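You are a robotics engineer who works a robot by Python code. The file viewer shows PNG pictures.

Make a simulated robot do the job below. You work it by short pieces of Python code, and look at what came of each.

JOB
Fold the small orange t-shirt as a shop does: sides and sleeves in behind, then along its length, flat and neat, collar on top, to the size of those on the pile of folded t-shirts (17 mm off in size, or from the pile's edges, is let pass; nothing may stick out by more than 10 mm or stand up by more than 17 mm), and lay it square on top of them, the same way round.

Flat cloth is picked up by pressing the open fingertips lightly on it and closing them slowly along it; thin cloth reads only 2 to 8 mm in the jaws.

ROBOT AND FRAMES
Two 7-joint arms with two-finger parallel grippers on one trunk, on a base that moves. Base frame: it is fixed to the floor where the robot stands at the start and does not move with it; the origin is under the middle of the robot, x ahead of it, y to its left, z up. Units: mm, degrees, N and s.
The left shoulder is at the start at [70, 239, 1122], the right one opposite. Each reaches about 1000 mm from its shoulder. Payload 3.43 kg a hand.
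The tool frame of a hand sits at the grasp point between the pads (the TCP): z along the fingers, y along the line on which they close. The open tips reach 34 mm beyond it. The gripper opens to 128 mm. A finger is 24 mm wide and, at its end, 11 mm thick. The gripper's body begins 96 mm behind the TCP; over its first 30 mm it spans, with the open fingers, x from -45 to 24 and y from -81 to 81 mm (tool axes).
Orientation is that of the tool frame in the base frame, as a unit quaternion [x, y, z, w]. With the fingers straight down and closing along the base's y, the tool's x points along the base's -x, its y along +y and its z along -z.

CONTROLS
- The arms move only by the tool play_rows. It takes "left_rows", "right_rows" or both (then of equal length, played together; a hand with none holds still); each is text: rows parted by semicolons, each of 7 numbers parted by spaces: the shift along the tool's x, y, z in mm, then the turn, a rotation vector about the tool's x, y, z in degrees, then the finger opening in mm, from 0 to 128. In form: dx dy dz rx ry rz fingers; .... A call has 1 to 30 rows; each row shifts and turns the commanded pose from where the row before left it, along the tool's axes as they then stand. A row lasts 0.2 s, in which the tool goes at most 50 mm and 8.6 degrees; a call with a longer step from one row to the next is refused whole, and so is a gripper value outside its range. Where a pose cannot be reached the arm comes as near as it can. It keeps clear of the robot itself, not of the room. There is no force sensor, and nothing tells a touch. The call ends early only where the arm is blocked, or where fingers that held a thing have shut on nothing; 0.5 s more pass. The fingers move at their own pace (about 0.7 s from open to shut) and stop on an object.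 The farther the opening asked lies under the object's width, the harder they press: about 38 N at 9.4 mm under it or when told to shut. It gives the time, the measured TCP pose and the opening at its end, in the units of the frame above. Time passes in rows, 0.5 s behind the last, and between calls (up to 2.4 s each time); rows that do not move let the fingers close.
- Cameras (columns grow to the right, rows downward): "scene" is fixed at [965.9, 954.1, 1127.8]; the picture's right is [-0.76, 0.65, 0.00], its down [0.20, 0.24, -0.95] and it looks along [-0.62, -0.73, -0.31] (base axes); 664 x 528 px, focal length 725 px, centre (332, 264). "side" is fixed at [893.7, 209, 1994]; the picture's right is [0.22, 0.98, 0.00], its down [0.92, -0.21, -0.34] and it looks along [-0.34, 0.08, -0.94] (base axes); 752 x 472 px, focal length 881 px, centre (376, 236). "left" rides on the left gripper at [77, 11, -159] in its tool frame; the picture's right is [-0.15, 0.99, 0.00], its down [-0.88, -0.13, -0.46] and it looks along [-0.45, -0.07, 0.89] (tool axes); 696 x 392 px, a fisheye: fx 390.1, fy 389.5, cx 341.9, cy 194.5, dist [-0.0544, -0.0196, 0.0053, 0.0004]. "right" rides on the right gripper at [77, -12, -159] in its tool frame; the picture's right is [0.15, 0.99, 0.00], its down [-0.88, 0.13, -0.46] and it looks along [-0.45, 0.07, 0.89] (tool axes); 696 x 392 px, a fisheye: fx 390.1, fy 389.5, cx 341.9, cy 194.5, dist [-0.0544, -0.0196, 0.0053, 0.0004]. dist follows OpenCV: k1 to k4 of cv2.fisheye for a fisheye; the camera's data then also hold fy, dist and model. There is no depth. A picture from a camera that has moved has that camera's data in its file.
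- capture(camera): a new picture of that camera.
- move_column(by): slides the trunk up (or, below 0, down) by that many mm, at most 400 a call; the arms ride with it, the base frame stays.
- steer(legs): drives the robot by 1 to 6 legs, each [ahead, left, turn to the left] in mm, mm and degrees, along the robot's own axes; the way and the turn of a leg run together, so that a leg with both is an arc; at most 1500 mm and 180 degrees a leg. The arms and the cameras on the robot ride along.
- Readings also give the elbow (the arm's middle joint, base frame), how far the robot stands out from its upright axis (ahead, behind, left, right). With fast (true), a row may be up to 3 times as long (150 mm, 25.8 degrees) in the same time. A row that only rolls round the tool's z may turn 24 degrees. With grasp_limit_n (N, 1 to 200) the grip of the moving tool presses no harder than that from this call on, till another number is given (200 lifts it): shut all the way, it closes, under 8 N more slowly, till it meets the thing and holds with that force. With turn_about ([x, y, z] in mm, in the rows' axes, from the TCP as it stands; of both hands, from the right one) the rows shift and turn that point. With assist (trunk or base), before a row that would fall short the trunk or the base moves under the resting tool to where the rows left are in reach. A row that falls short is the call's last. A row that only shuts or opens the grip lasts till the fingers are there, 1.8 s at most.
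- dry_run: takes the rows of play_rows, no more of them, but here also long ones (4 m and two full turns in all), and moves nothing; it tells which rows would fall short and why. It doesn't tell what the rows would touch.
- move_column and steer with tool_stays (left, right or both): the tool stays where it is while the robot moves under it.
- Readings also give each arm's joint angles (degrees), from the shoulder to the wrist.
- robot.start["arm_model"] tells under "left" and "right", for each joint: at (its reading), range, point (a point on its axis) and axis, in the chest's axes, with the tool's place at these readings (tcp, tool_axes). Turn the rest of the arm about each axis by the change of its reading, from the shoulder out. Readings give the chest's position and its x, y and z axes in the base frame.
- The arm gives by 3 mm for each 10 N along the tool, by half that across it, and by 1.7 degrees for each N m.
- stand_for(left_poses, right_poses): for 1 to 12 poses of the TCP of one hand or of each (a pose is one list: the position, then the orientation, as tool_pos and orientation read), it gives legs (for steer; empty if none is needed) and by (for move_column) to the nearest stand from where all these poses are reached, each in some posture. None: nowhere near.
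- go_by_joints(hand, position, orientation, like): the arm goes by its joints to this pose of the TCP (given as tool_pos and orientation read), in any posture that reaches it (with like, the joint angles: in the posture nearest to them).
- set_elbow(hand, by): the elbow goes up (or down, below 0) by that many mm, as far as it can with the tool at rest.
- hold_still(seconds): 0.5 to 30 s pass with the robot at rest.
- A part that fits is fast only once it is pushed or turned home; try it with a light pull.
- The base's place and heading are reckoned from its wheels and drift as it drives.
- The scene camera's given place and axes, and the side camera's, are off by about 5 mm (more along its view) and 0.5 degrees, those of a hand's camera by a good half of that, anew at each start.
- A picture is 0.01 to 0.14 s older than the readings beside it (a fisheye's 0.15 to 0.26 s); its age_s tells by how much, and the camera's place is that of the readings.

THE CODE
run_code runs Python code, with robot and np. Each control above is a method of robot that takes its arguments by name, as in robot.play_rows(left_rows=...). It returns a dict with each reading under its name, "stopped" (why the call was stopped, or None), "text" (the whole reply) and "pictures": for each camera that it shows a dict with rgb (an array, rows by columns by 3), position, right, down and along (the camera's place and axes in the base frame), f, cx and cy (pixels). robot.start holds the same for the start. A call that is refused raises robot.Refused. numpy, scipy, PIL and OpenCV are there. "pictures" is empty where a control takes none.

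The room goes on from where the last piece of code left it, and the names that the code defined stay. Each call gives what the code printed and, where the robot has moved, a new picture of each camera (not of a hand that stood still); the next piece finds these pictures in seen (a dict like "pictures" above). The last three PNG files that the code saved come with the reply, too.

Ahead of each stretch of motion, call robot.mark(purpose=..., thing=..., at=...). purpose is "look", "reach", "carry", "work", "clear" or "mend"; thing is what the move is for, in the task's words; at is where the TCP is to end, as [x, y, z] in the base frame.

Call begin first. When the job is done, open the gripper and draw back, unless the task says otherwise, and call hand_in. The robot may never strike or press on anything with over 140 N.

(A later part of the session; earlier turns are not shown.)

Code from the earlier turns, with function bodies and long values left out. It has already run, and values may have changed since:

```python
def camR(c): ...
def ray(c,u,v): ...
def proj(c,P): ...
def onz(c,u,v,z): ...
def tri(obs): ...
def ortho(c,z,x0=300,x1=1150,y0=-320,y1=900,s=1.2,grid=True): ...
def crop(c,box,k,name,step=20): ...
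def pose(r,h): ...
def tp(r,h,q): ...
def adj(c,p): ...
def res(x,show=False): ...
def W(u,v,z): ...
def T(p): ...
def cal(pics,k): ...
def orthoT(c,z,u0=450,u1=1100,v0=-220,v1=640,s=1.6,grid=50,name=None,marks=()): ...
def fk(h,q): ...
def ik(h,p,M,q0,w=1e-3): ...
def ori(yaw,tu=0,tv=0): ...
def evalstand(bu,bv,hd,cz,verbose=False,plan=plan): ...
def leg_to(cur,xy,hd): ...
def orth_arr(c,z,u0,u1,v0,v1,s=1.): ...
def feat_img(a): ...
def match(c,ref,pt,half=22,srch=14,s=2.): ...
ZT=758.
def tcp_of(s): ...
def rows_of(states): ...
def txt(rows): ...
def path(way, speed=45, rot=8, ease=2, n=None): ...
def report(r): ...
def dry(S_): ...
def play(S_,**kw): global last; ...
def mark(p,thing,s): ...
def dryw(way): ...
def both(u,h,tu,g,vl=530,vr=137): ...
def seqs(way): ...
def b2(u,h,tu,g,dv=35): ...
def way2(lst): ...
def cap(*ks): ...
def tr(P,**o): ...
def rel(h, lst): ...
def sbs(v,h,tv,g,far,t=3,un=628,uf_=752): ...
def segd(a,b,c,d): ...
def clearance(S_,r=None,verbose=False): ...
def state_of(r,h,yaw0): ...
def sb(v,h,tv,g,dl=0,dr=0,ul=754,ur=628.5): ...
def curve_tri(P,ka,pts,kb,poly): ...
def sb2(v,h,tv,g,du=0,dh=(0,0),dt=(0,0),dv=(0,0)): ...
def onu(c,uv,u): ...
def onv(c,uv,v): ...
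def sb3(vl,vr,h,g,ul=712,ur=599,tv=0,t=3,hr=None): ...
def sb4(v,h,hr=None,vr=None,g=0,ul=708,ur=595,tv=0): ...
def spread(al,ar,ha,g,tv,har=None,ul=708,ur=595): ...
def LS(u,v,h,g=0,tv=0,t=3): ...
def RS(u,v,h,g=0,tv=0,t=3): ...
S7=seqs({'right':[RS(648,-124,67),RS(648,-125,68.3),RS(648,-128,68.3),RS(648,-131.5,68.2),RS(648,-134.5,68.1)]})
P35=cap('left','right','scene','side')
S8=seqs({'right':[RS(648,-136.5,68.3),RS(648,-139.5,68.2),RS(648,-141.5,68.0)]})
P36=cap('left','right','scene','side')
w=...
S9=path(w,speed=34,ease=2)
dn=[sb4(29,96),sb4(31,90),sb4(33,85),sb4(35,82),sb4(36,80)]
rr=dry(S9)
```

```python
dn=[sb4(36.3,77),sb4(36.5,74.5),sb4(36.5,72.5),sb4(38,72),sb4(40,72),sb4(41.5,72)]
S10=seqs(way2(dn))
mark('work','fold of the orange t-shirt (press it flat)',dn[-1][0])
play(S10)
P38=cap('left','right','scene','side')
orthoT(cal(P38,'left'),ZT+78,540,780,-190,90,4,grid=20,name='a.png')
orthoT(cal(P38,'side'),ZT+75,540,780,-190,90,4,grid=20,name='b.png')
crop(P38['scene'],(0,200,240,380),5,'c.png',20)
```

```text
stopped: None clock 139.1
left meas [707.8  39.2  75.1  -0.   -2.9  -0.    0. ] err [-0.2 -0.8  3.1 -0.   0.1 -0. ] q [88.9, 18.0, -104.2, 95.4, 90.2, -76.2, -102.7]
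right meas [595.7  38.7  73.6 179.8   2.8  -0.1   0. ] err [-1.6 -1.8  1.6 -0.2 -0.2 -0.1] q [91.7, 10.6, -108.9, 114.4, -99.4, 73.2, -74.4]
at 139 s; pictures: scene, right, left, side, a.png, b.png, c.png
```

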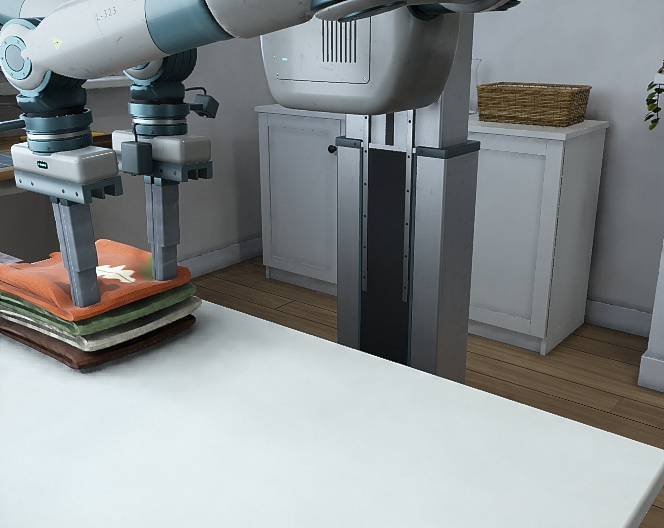

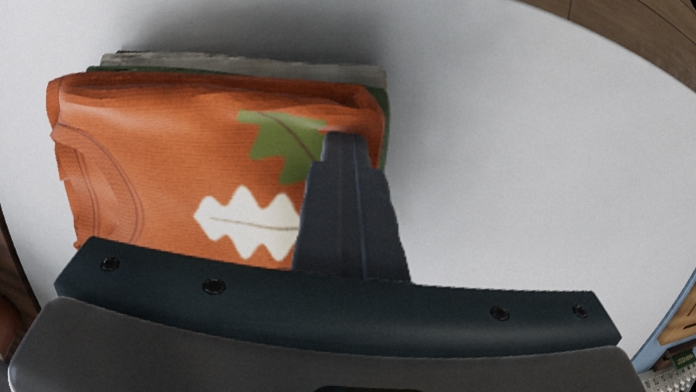

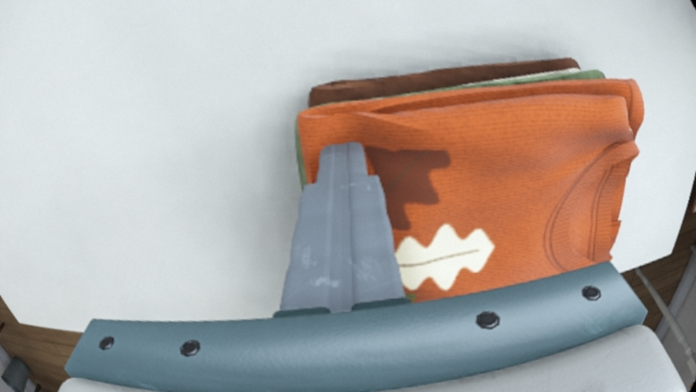

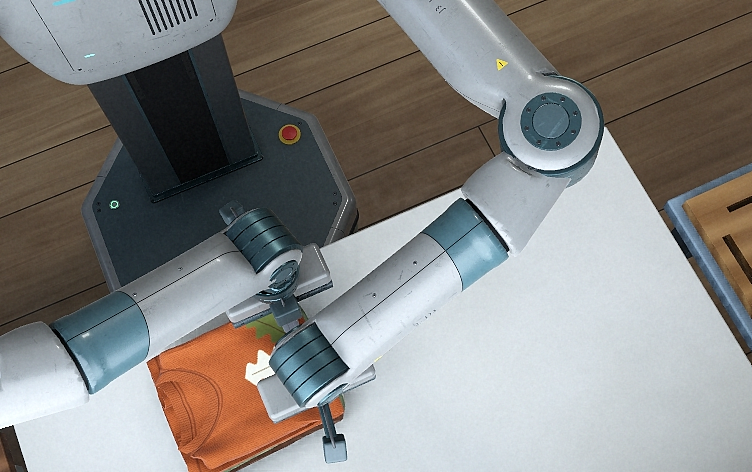

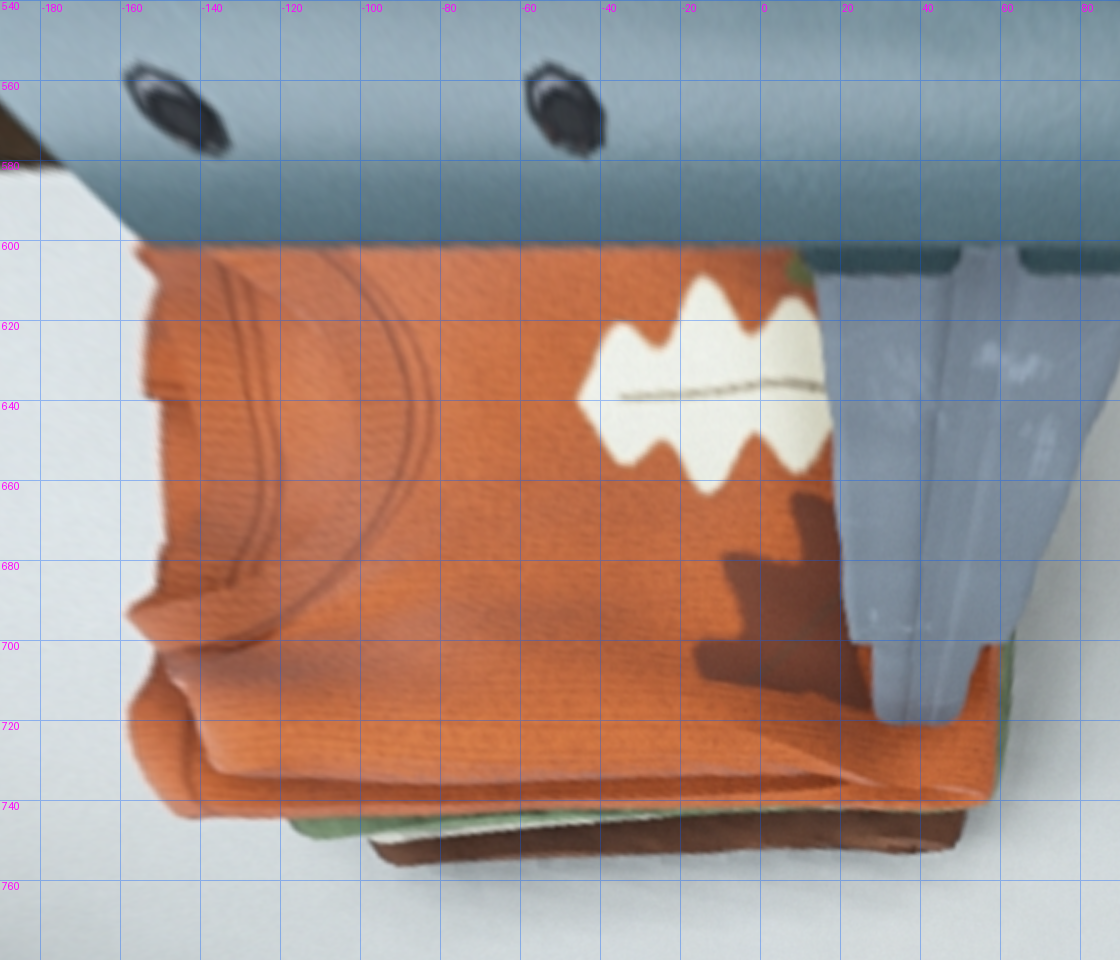

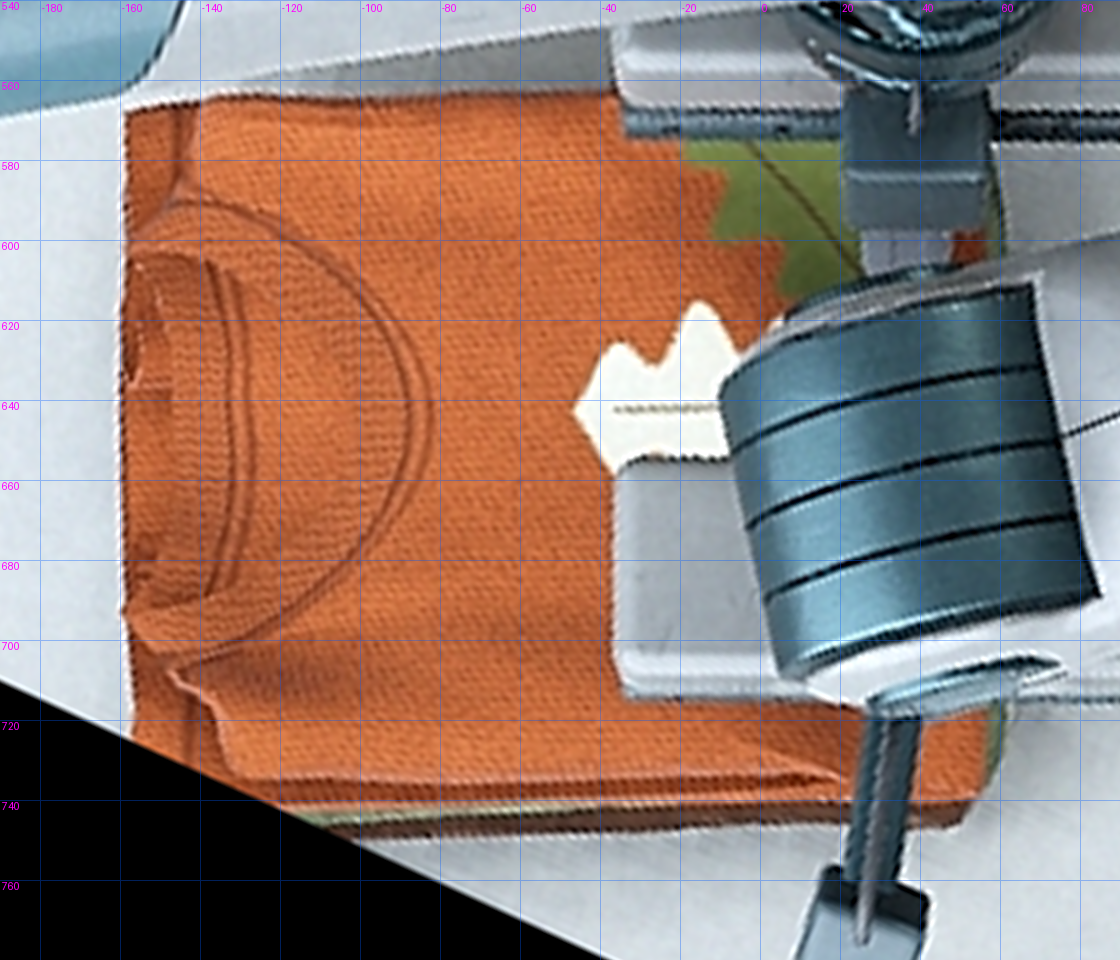

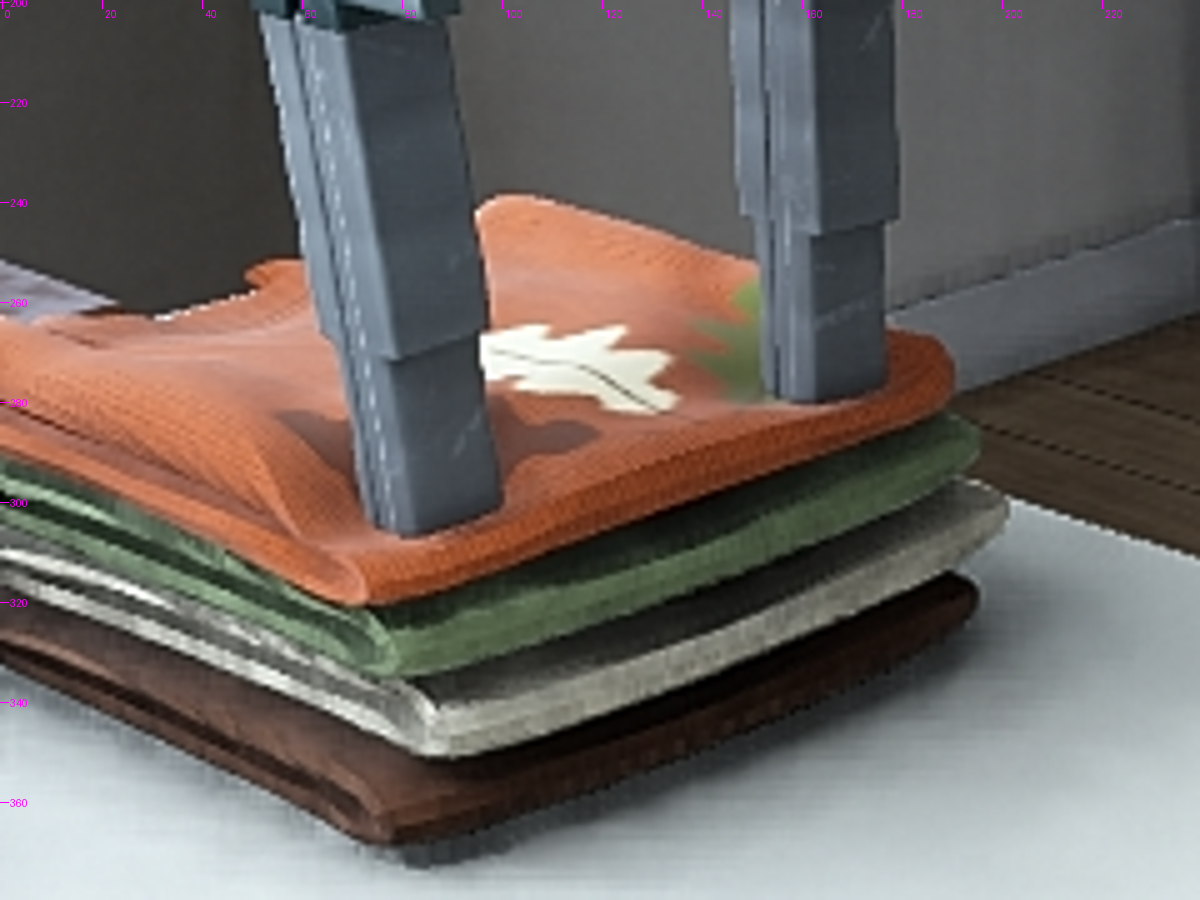

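```python
up=[sb4(40,76),sb4(39.5,86),sb4(39.5,104),sb4(39.5,122),sb4(39.5,132)]
S11=seqs(way2(up))
mark('clear','orange t-shirt',up[-1][0])
play(S11)
P39=cap('left','right','scene','side')
orthoT(cal(P39,'left'),ZT+80,540,780,-190,90,4,grid=20,name='a.png')
orthoT(cal(P39,'right'),ZT+80,540,780,-190,90,4,grid=20,name='b.png')
crop(P39['scene'],(0,200,240,380),5,'c.png',20)
```

```text
stopped: None clock 140.6
left meas [707.9  38.9 132.8  -0.   -3.    0.2   0. ] err [-0.1  0.9  0.8 -0.   0.   0.2] q [93.0, 18.6, -100.8, 97.0, 94.3, -80.6, -102.3]
right meas [595.4  38.3 132.  179.8   2.8   0.2   0. ] err [-1.9 -0.2  0.  -0.2 -0.2  0.2] q [96.5, 11.9, -104.4, 116.6, -93.2, 76.0, -75.1]
at 141 s; pictures: scene, right, left, side, a.png, b.png, c.png
```

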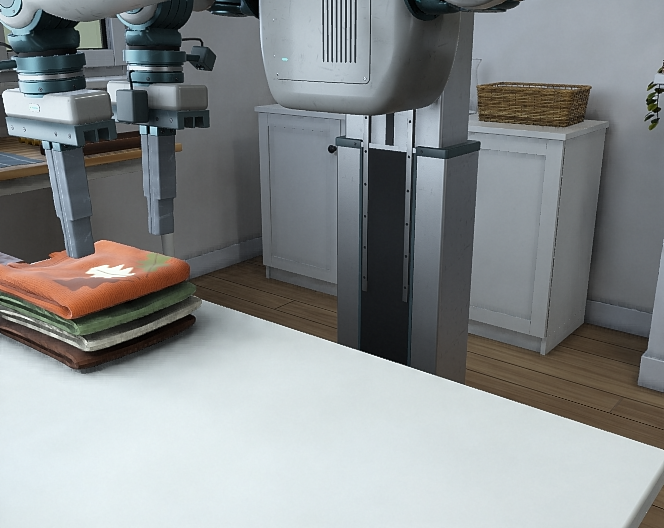

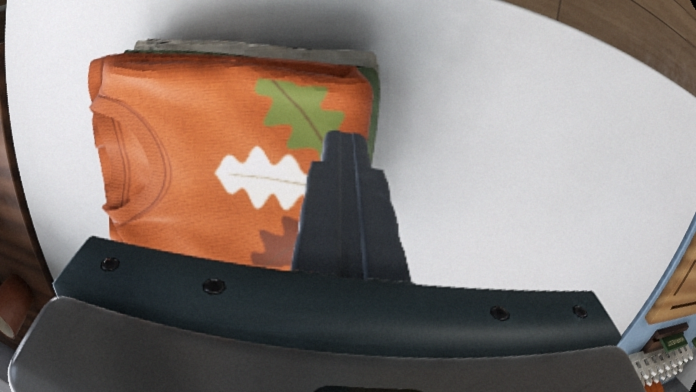

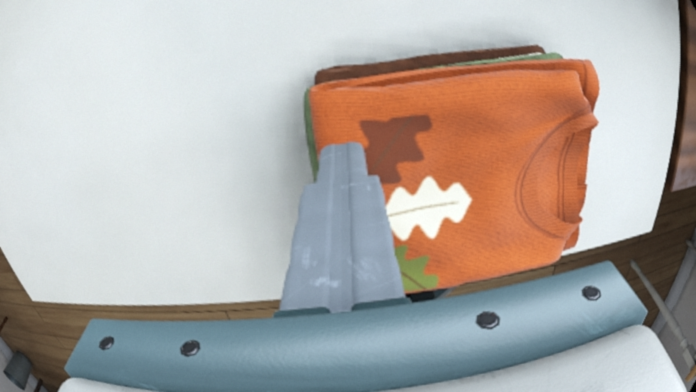

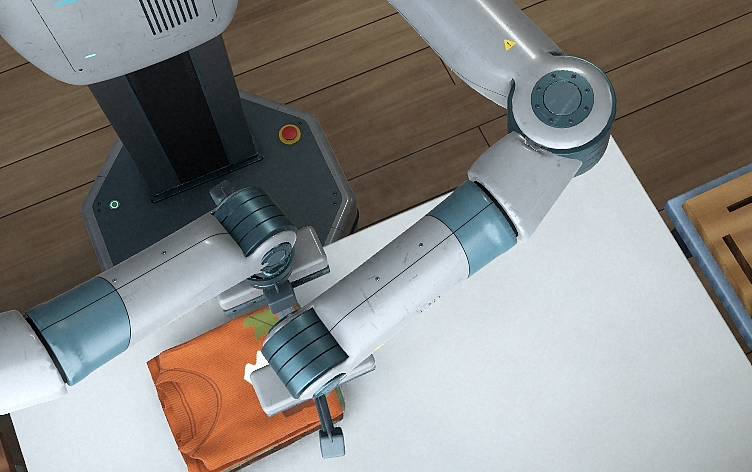

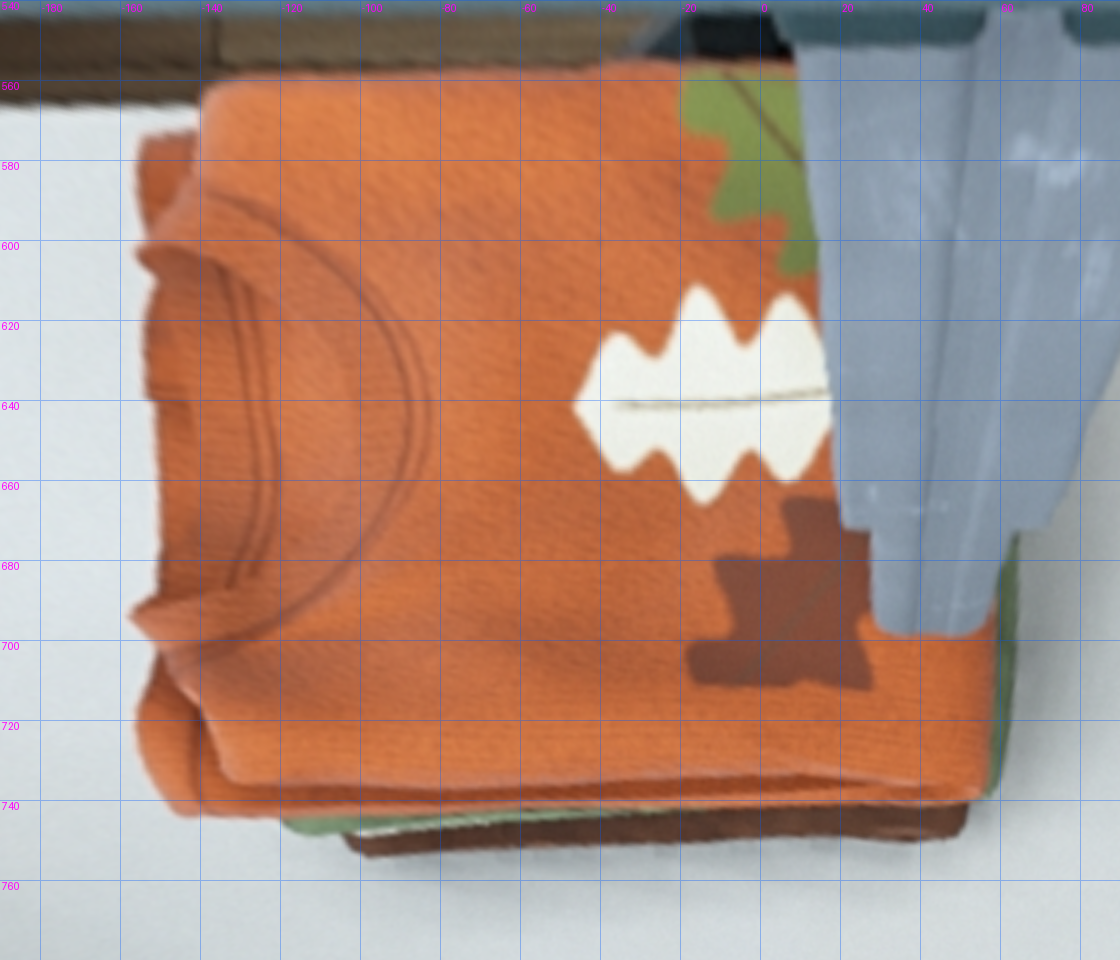

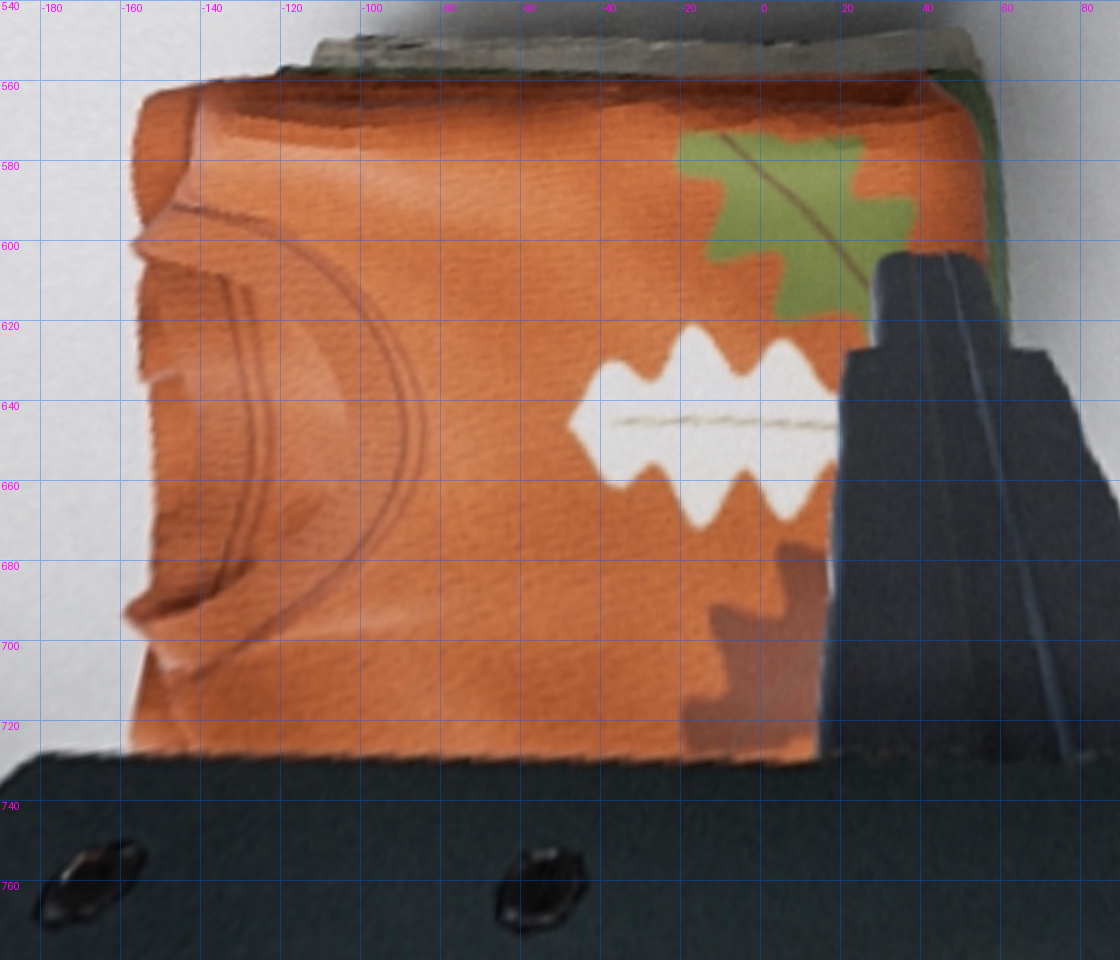

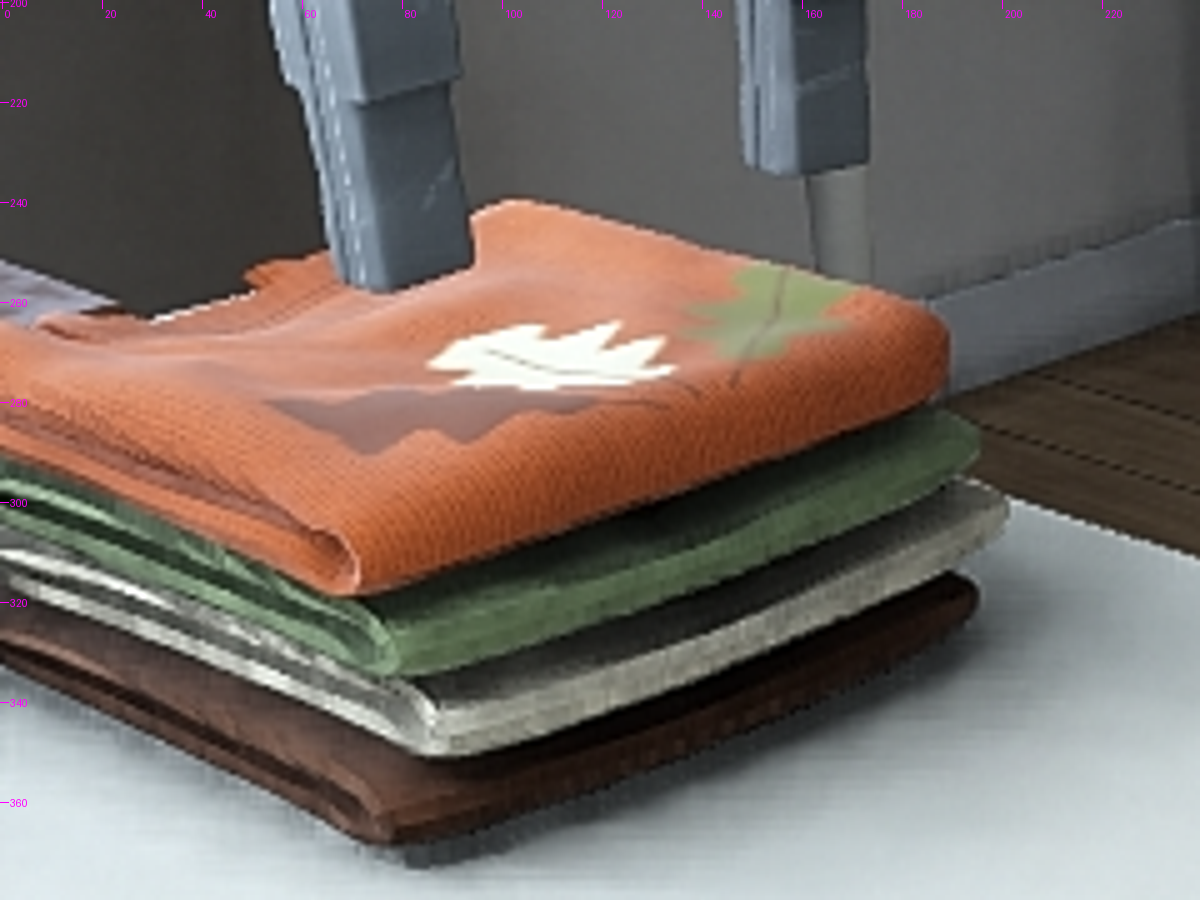

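```python
sc=cal(P39,'scene')
for px in [(95,243),(103,239.5),(115,242),(130,246),(145,250),(160,254),(175,258),(186,263)]:
    print(px,onu(sc,px,568),onu(sc,px,575))
def back(P,k,u,v,h): return tuple(proj(cal(P,k),W(u,v,ZT+h)[None])[0])
def o2(P,a,b,h=80,ks=('left','right')): return tr(P,**{ks[0]:back(P,ks[0],a[0],a[1],h),ks[1]:back(P,ks[1],b[0],b[1],h)})
print('leaf tip',o2(P39,(641.3,-47),(646,-48.3)))
print('leaf lobe',o2(P39,(611,-16),(621,-17)),o2(P39,(666,-14.5),(672,-15.3)),o2(P39,(613,6.5),(624.5,5.8)),o2(P39,(660.5,6.5),(670,6.3)))
print('green',o2(P39,(558,-9.5),(573,-10)),o2(P39,(594.5,-12.8),(604.5,-13.8)),o2(P39,(608,4.5),(619,3.5)))
print('brown',o2(P39,(665,5),(676,4.3)),o2(P39,(680,-12),(692,-13)),o2(P39,(703,-19),(717,-20)))
print('tips',o2(P39,(602.5,-156.5),(601,-157.5)),o2(P39,(694,-158),(693,-159.5)))
print('seam',o2(P39,(587,-143),(591,-147)),o2(P39,(643,-82.5),(646,-83.5)))
print('near shoulder',o2(P39,(562,-138),(571,-138)))
print('far edge',[onu(sc,p,735) for p in [(0,264),(20,272),(45,290),(62,305)]])
crop(P39['side'],(130,280,370,472),5,'a.png',20)
crop(P39['right'],(70,30,400,200),4,'b.png',20)
crop(P39['left'],(290,30,620,200),4,'c.png',20)
```

```text
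(95, 243) [ 568.  -150.6   77.9] [ 575.  -139.8   81.5]
(103, 239.5) [ 568.  -130.2   86.7] [ 575.  -119.7   90.2]
(115, 242) [ 568.  -102.5   88.1] [575.  -92.3  91.6]
(130, 246) [568.  -69.2  88.5] [575.  -59.4  92. ]
(145, 250) [568.  -37.3  88.9] [575.  -27.9  92.4]
(160, 254) [568.   -6.5  89.3] [575.    2.5  92.8]
(175, 258) [568.   23.1  89.7] [575.   31.8  93.2]
(186, 263) [568.   43.9  87.2] [575.   52.3  90.7]
leaf tip (array([643.7, -46.4,  83.9]), [0.6, 0.6])
leaf lobe (array([617.2, -15. ,  88.1]), [0.5, 0.5]) (array([668.6, -14. ,  84.9]), [0.4, 0.4]) (array([620.2,   7. ,  89.3]), [0.4, 0.4]) (array([664.9,   7. ,  87.8]), [0.1, 0.1])
green (array([569.9,  -8. ,  92. ]), [0.3, 0.3]) (array([601.3, -11.9,  88.1]), [0.5, 0.5]) (array([615. ,   4.8,  88.9]), [0.5, 0.5])
brown (array([669.8,   5.5,  88.9]), [0.4, 0.4]) (array([684.7, -10.9,  89.7]), [0.5, 0.5]) (array([707.3, -17.3,  91.2]), [0.5, 0.5])
tips (array([ 601.4, -157.9,   78.8]), [0.4, 0.4]) (array([ 693.5, -159.5,   79. ]), [0.6, 0.6])
seam (array([ 589.5, -142.3,   83.7]), [1.6, 1.6]) (array([644.5, -81.9,  82.5]), [0.5, 0.5])
near shoulder (array([ 569.2, -133. ,   87.3]), [0.1, 0.1])
far edge [array([735. , -94.8, 100.4]), array([735. , -50.1,  99.7]), array([735. ,  -0.2,  88.9]), array([735. ,  31.3,  78.5])]
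at 141 s; pictures: a.png, b.png, c.png
```

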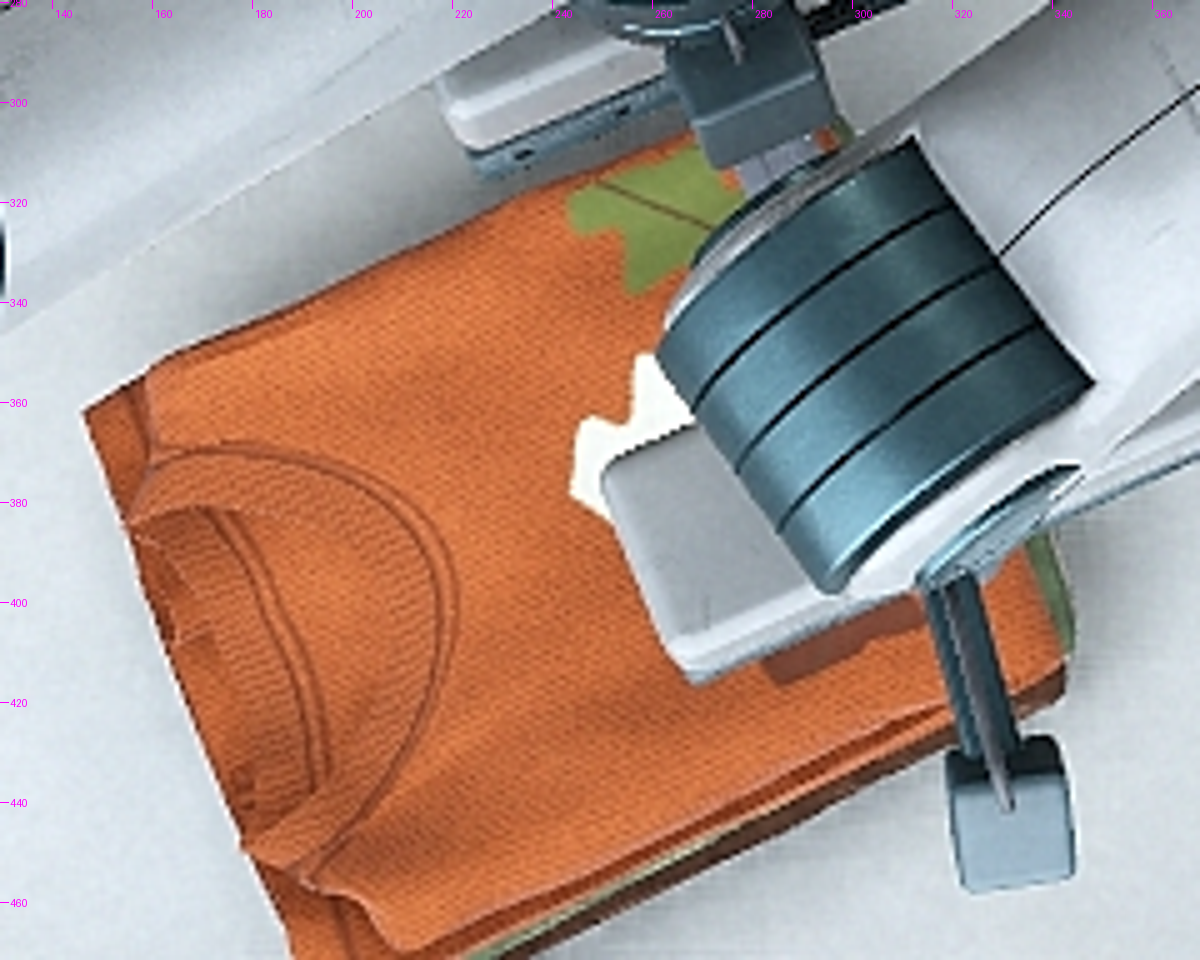

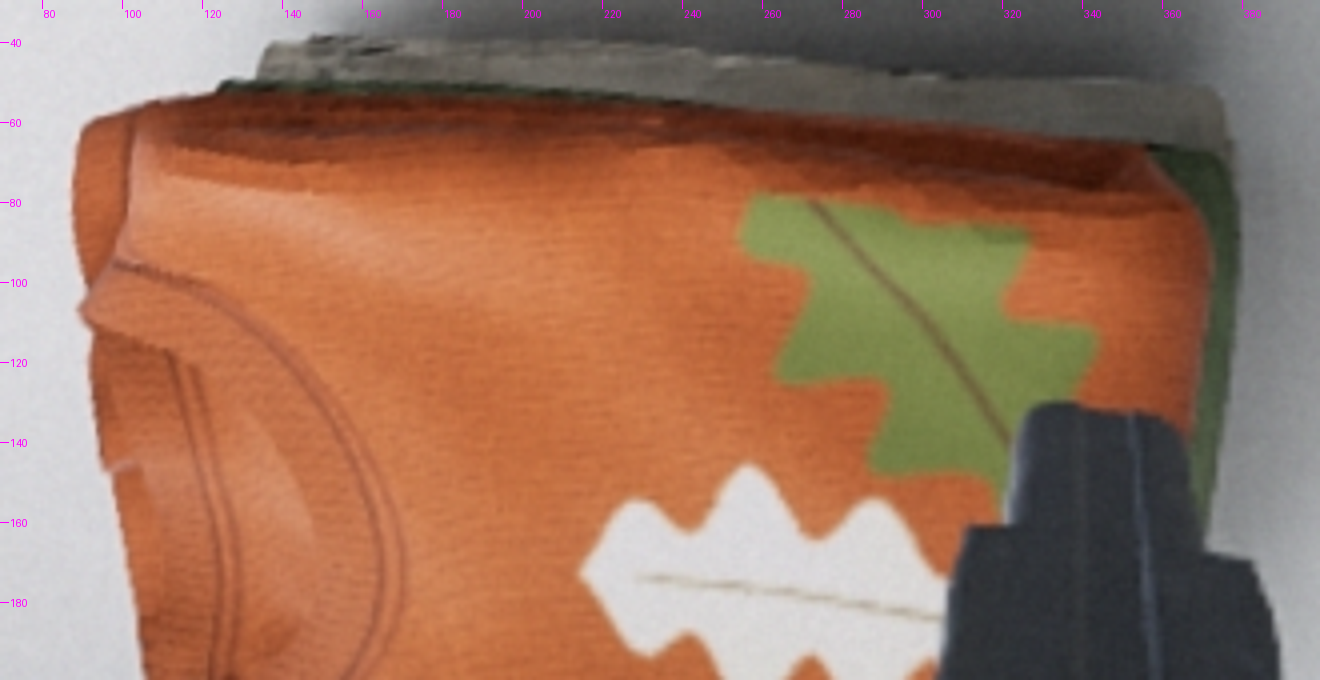

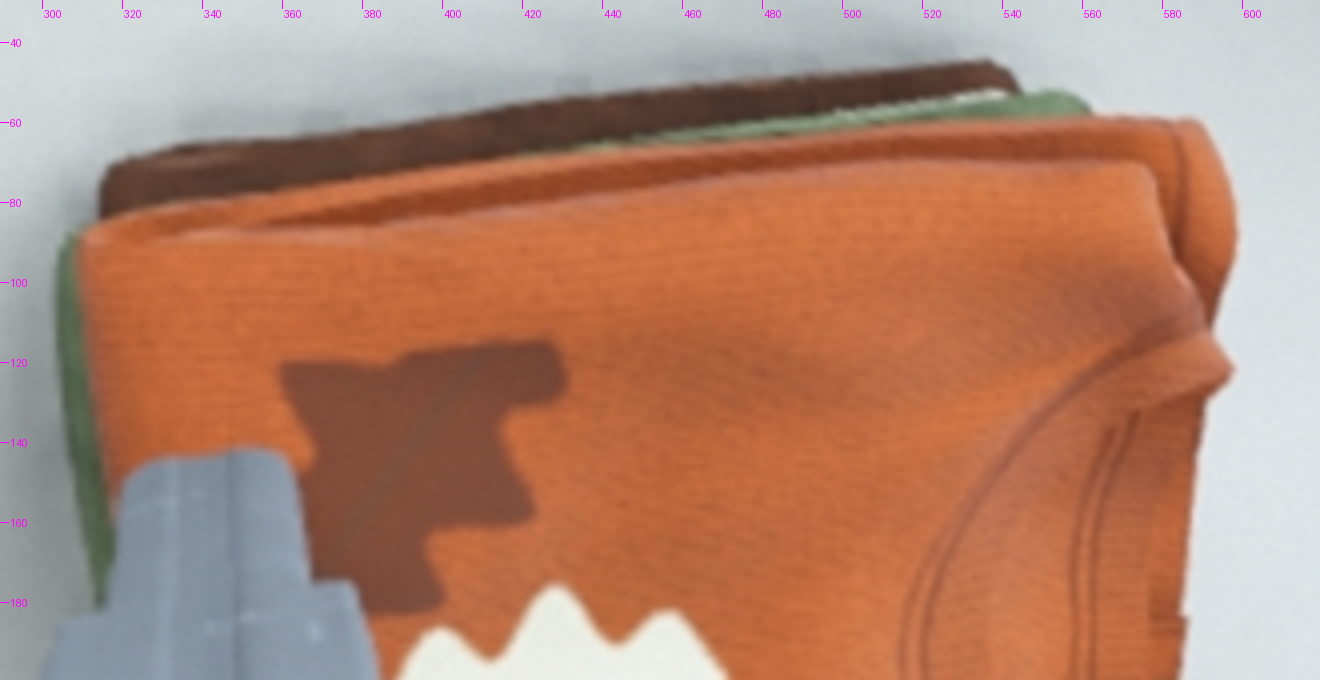

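```python
from scipy import ndimage as ndi
def og(c,h,u0=550,u1=750,v0=-170,v1=70,s=2):
    return np.asarray(orthoT(c,ZT+h,u0,u1,v0,v1,s,grid=0)).astype(np.float32)
cl,cr=cal(P39,'left'),cal(P39,'right')
hs=np.arange(66,106,0.5); sc_=[]
for h in hs:
    a=og(cl,h).mean(2); b=og(cr,h).mean(2)
    a=ndi.gaussian_filter(a,.8)-ndi.gaussian_filter(a,4); b=ndi.gaussian_filter(b,.8)-ndi.gaussian_filter(b,4)
    a/=np.sqrt(ndi.gaussian_filter(a*a,3)+.3); b/=np.sqrt(ndi.gaussian_filter(b*b,3)+.3)
    sc_.append(ndi.gaussian_filter(a*b,12))
sc_=np.array(sc_); H=hs[sc_.argmax(0)]; C=sc_.max(0)
np.set_printoptions(linewidth=200)
print('v   ',' '.join('%6d'%v for v in range(-140,30,15)))
for u in range(570,735,10):
    print(u,' '.join('%3.0f/%02d'%(H[(u-550)*2,(v+170)*2],100*C[(u-550)*2,(v+170)*2]) for v in range(-140,30,15)))
for p in [(0,263.5),(10,267),(20,271),(35,272)]:
    print(p,[onu(sc,p,u).tolist() for u in (705,715,725)])
print('far edge l/side', onu(cl,(572,71),735), onu(cl,(500,72),735))
crop(P39['scene'],(0,230,110,330),10,'a.png',10)
```

```text
v      -140   -125   -110    -95    -80    -65    -50    -35    -20     -5     10     25
570  74/18  93/14  94/26  95/32  96/23  91/21  91/14  90/14  90/20  92/43  92/13 100/25
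580  76/27  94/13  94/17  94/28  96/12  90/12  74/10  86/14  89/11  92/24  90/15 100/13
590  84/21  84/30  83/25  84/13  85/13  85/09  87/14  70/18  88/20  88/15 106/12 105/11
600  84/34  83/34  82/46  82/23  76/13  86/18  86/18  98/12  88/13  88/22 106/14  96/13
610 103/31  81/40  82/31  83/35 100/12  86/12  86/18  86/14  88/21  89/24  90/20 104/14
620 102/25  82/52  84/26  84/41 100/16  87/19  86/26  86/27  87/28  89/43  89/44  67/13
630 102/29  83/59  82/25  85/45  86/29  87/22  86/23  85/45  84/40  87/38  88/35 104/20
640  78/31  80/54  85/17  85/38  88/32  86/13  82/34  84/47  84/48  84/37  86/33 102/19
650  96/30  80/31  96/18  76/27  78/18  99/17  84/32  84/50  84/46  84/36  86/36 101/18
660  96/29  67/24  96/12  81/33  80/22  84/17  84/17  84/44  84/47  84/38  87/40 104/16
670  69/27  67/22  80/18  80/31  98/12  67/10  91/12  86/12  86/29  84/19  88/16  70/00
680  70/25  72/17  80/40  81/27  74/17 102/09  96/09  86/13  87/13  91/32  92/27  66/05
690  82/29  80/23  80/36  96/13  86/10  88/09  96/12  89/12  92/11  92/39  92/10  70/11
700  66/15  81/37  82/27 104/16  71/09  88/13  90/13  88/12  92/21  92/36  72/04  70/15
710  86/14 102/19 106/11 104/15  93/11  92/12  92/16  70/08  92/28  92/33  92/18  92/14
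720  78/05  82/13  74/11  74/13  73/16  94/17  72/16  70/11  67/15  92/25  92/23  91/11
730  74/07  74/31  74/35  74/33  74/32  74/30  74/28  76/30  76/36  76/32  77/32  97/08
(0, 263.5) [[705.0, -155.9, 81.1], [715.0, -135.4, 87.8], [725.0, -115.0, 94.4]]
(10, 267) [[705.0, -131.4, 81.4], [715.0, -111.5, 88.1], [725.0, -91.6, 94.7]]
(20, 271) [[705.0, -107.8, 81.0], [715.0, -88.5, 87.7], [725.0, -69.1, 94.3]]
(35, 272) [[705.0, -72.1, 87.2], [715.0, -53.6, 93.7], [725.0, -35.1, 100.2]]
far edge l/side [ 735.  -128.9   79.5] [735.  -70.   76.7]
at 141 s; pictures: a.png
```

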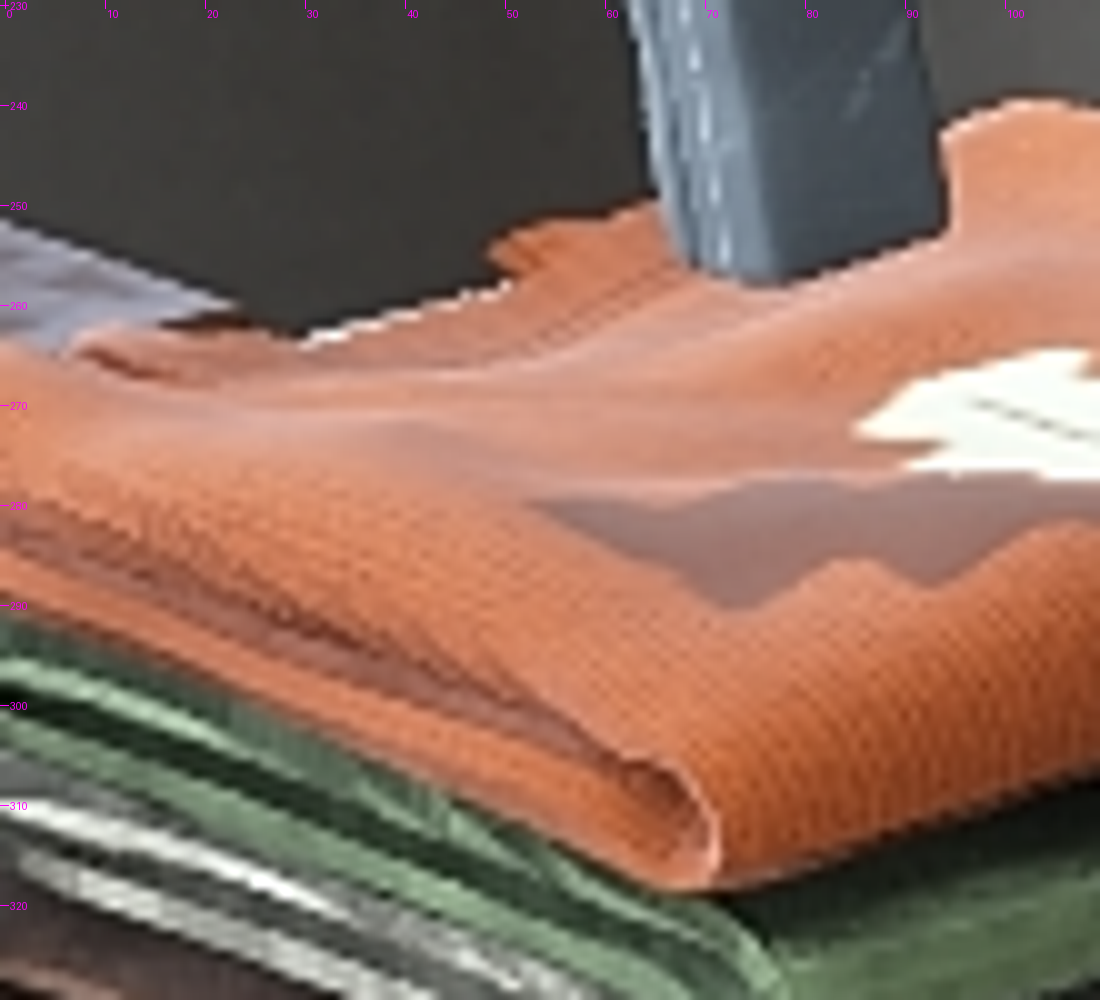

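```python
def sb5(v,h,g): return sb3(v,v,h,g,ul=718,ur=578,t=2)
w=way2([sb3(5,5,134,30,ul=712,ur=588),sb5(-45,124,62),sb5(-66,106,70),sb5(-67,92,70)])
S12=path(w,speed=30,ease=1.5)
dn=[sb5(-67,85,70),sb5(-67,79,70),sb5(-67,75,70),sb5(-67,73,70)]
for h,i in (('left',0),('right',1)): S12[h]=np.vstack([S12[h],[d[i] for d in dn]])
print(len(S12['left'])-1,clearance(S12)); rr=dry(S12)
if 'every row' in rr['text'] and clearance(S12).min()>-5:
    mark('work','sides of the folded orange t-shirt (pat them flat)',dn[-1][0])
    play(S12)
    P40=cap('left','right','scene','side')
    orthoT(cal(P40,'left'),ZT+80,540,780,-190,90,4,grid=20,name='a.png')
    orthoT(cal(P40,'right'),ZT+80,540,780,-190,90,4,grid=20,name='b.png')
    crop(P40['scene'],(0,200,240,380),5,'c.png',20)
```

```text
10 [ 3.  6. 14. 20. 21. 21. 21. 21. 21. 21. 21.]
every row is in reach
stopped: None clock 142.9
left meas [718.3 -68.   76.1  -0.   -2.1   0.2  70.4] err [ 0.3  0.5  3.1 -0.  -0.1  0.2] q [87.8, 4.0, -103.0, 82.5, 91.3, -77.2, -101.4]
right meas [578.2 -68.7  74.1 179.6   1.7   0.   70.4] err [-2.1 -0.7  1.1 -0.4 -0.3  0. ] q [91.9, 25.7, -111.0, 126.0, -102.7, 73.1, -77.6]
at 143 s; pictures: scene, right, left, side, a.png, b.png, c.png
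```

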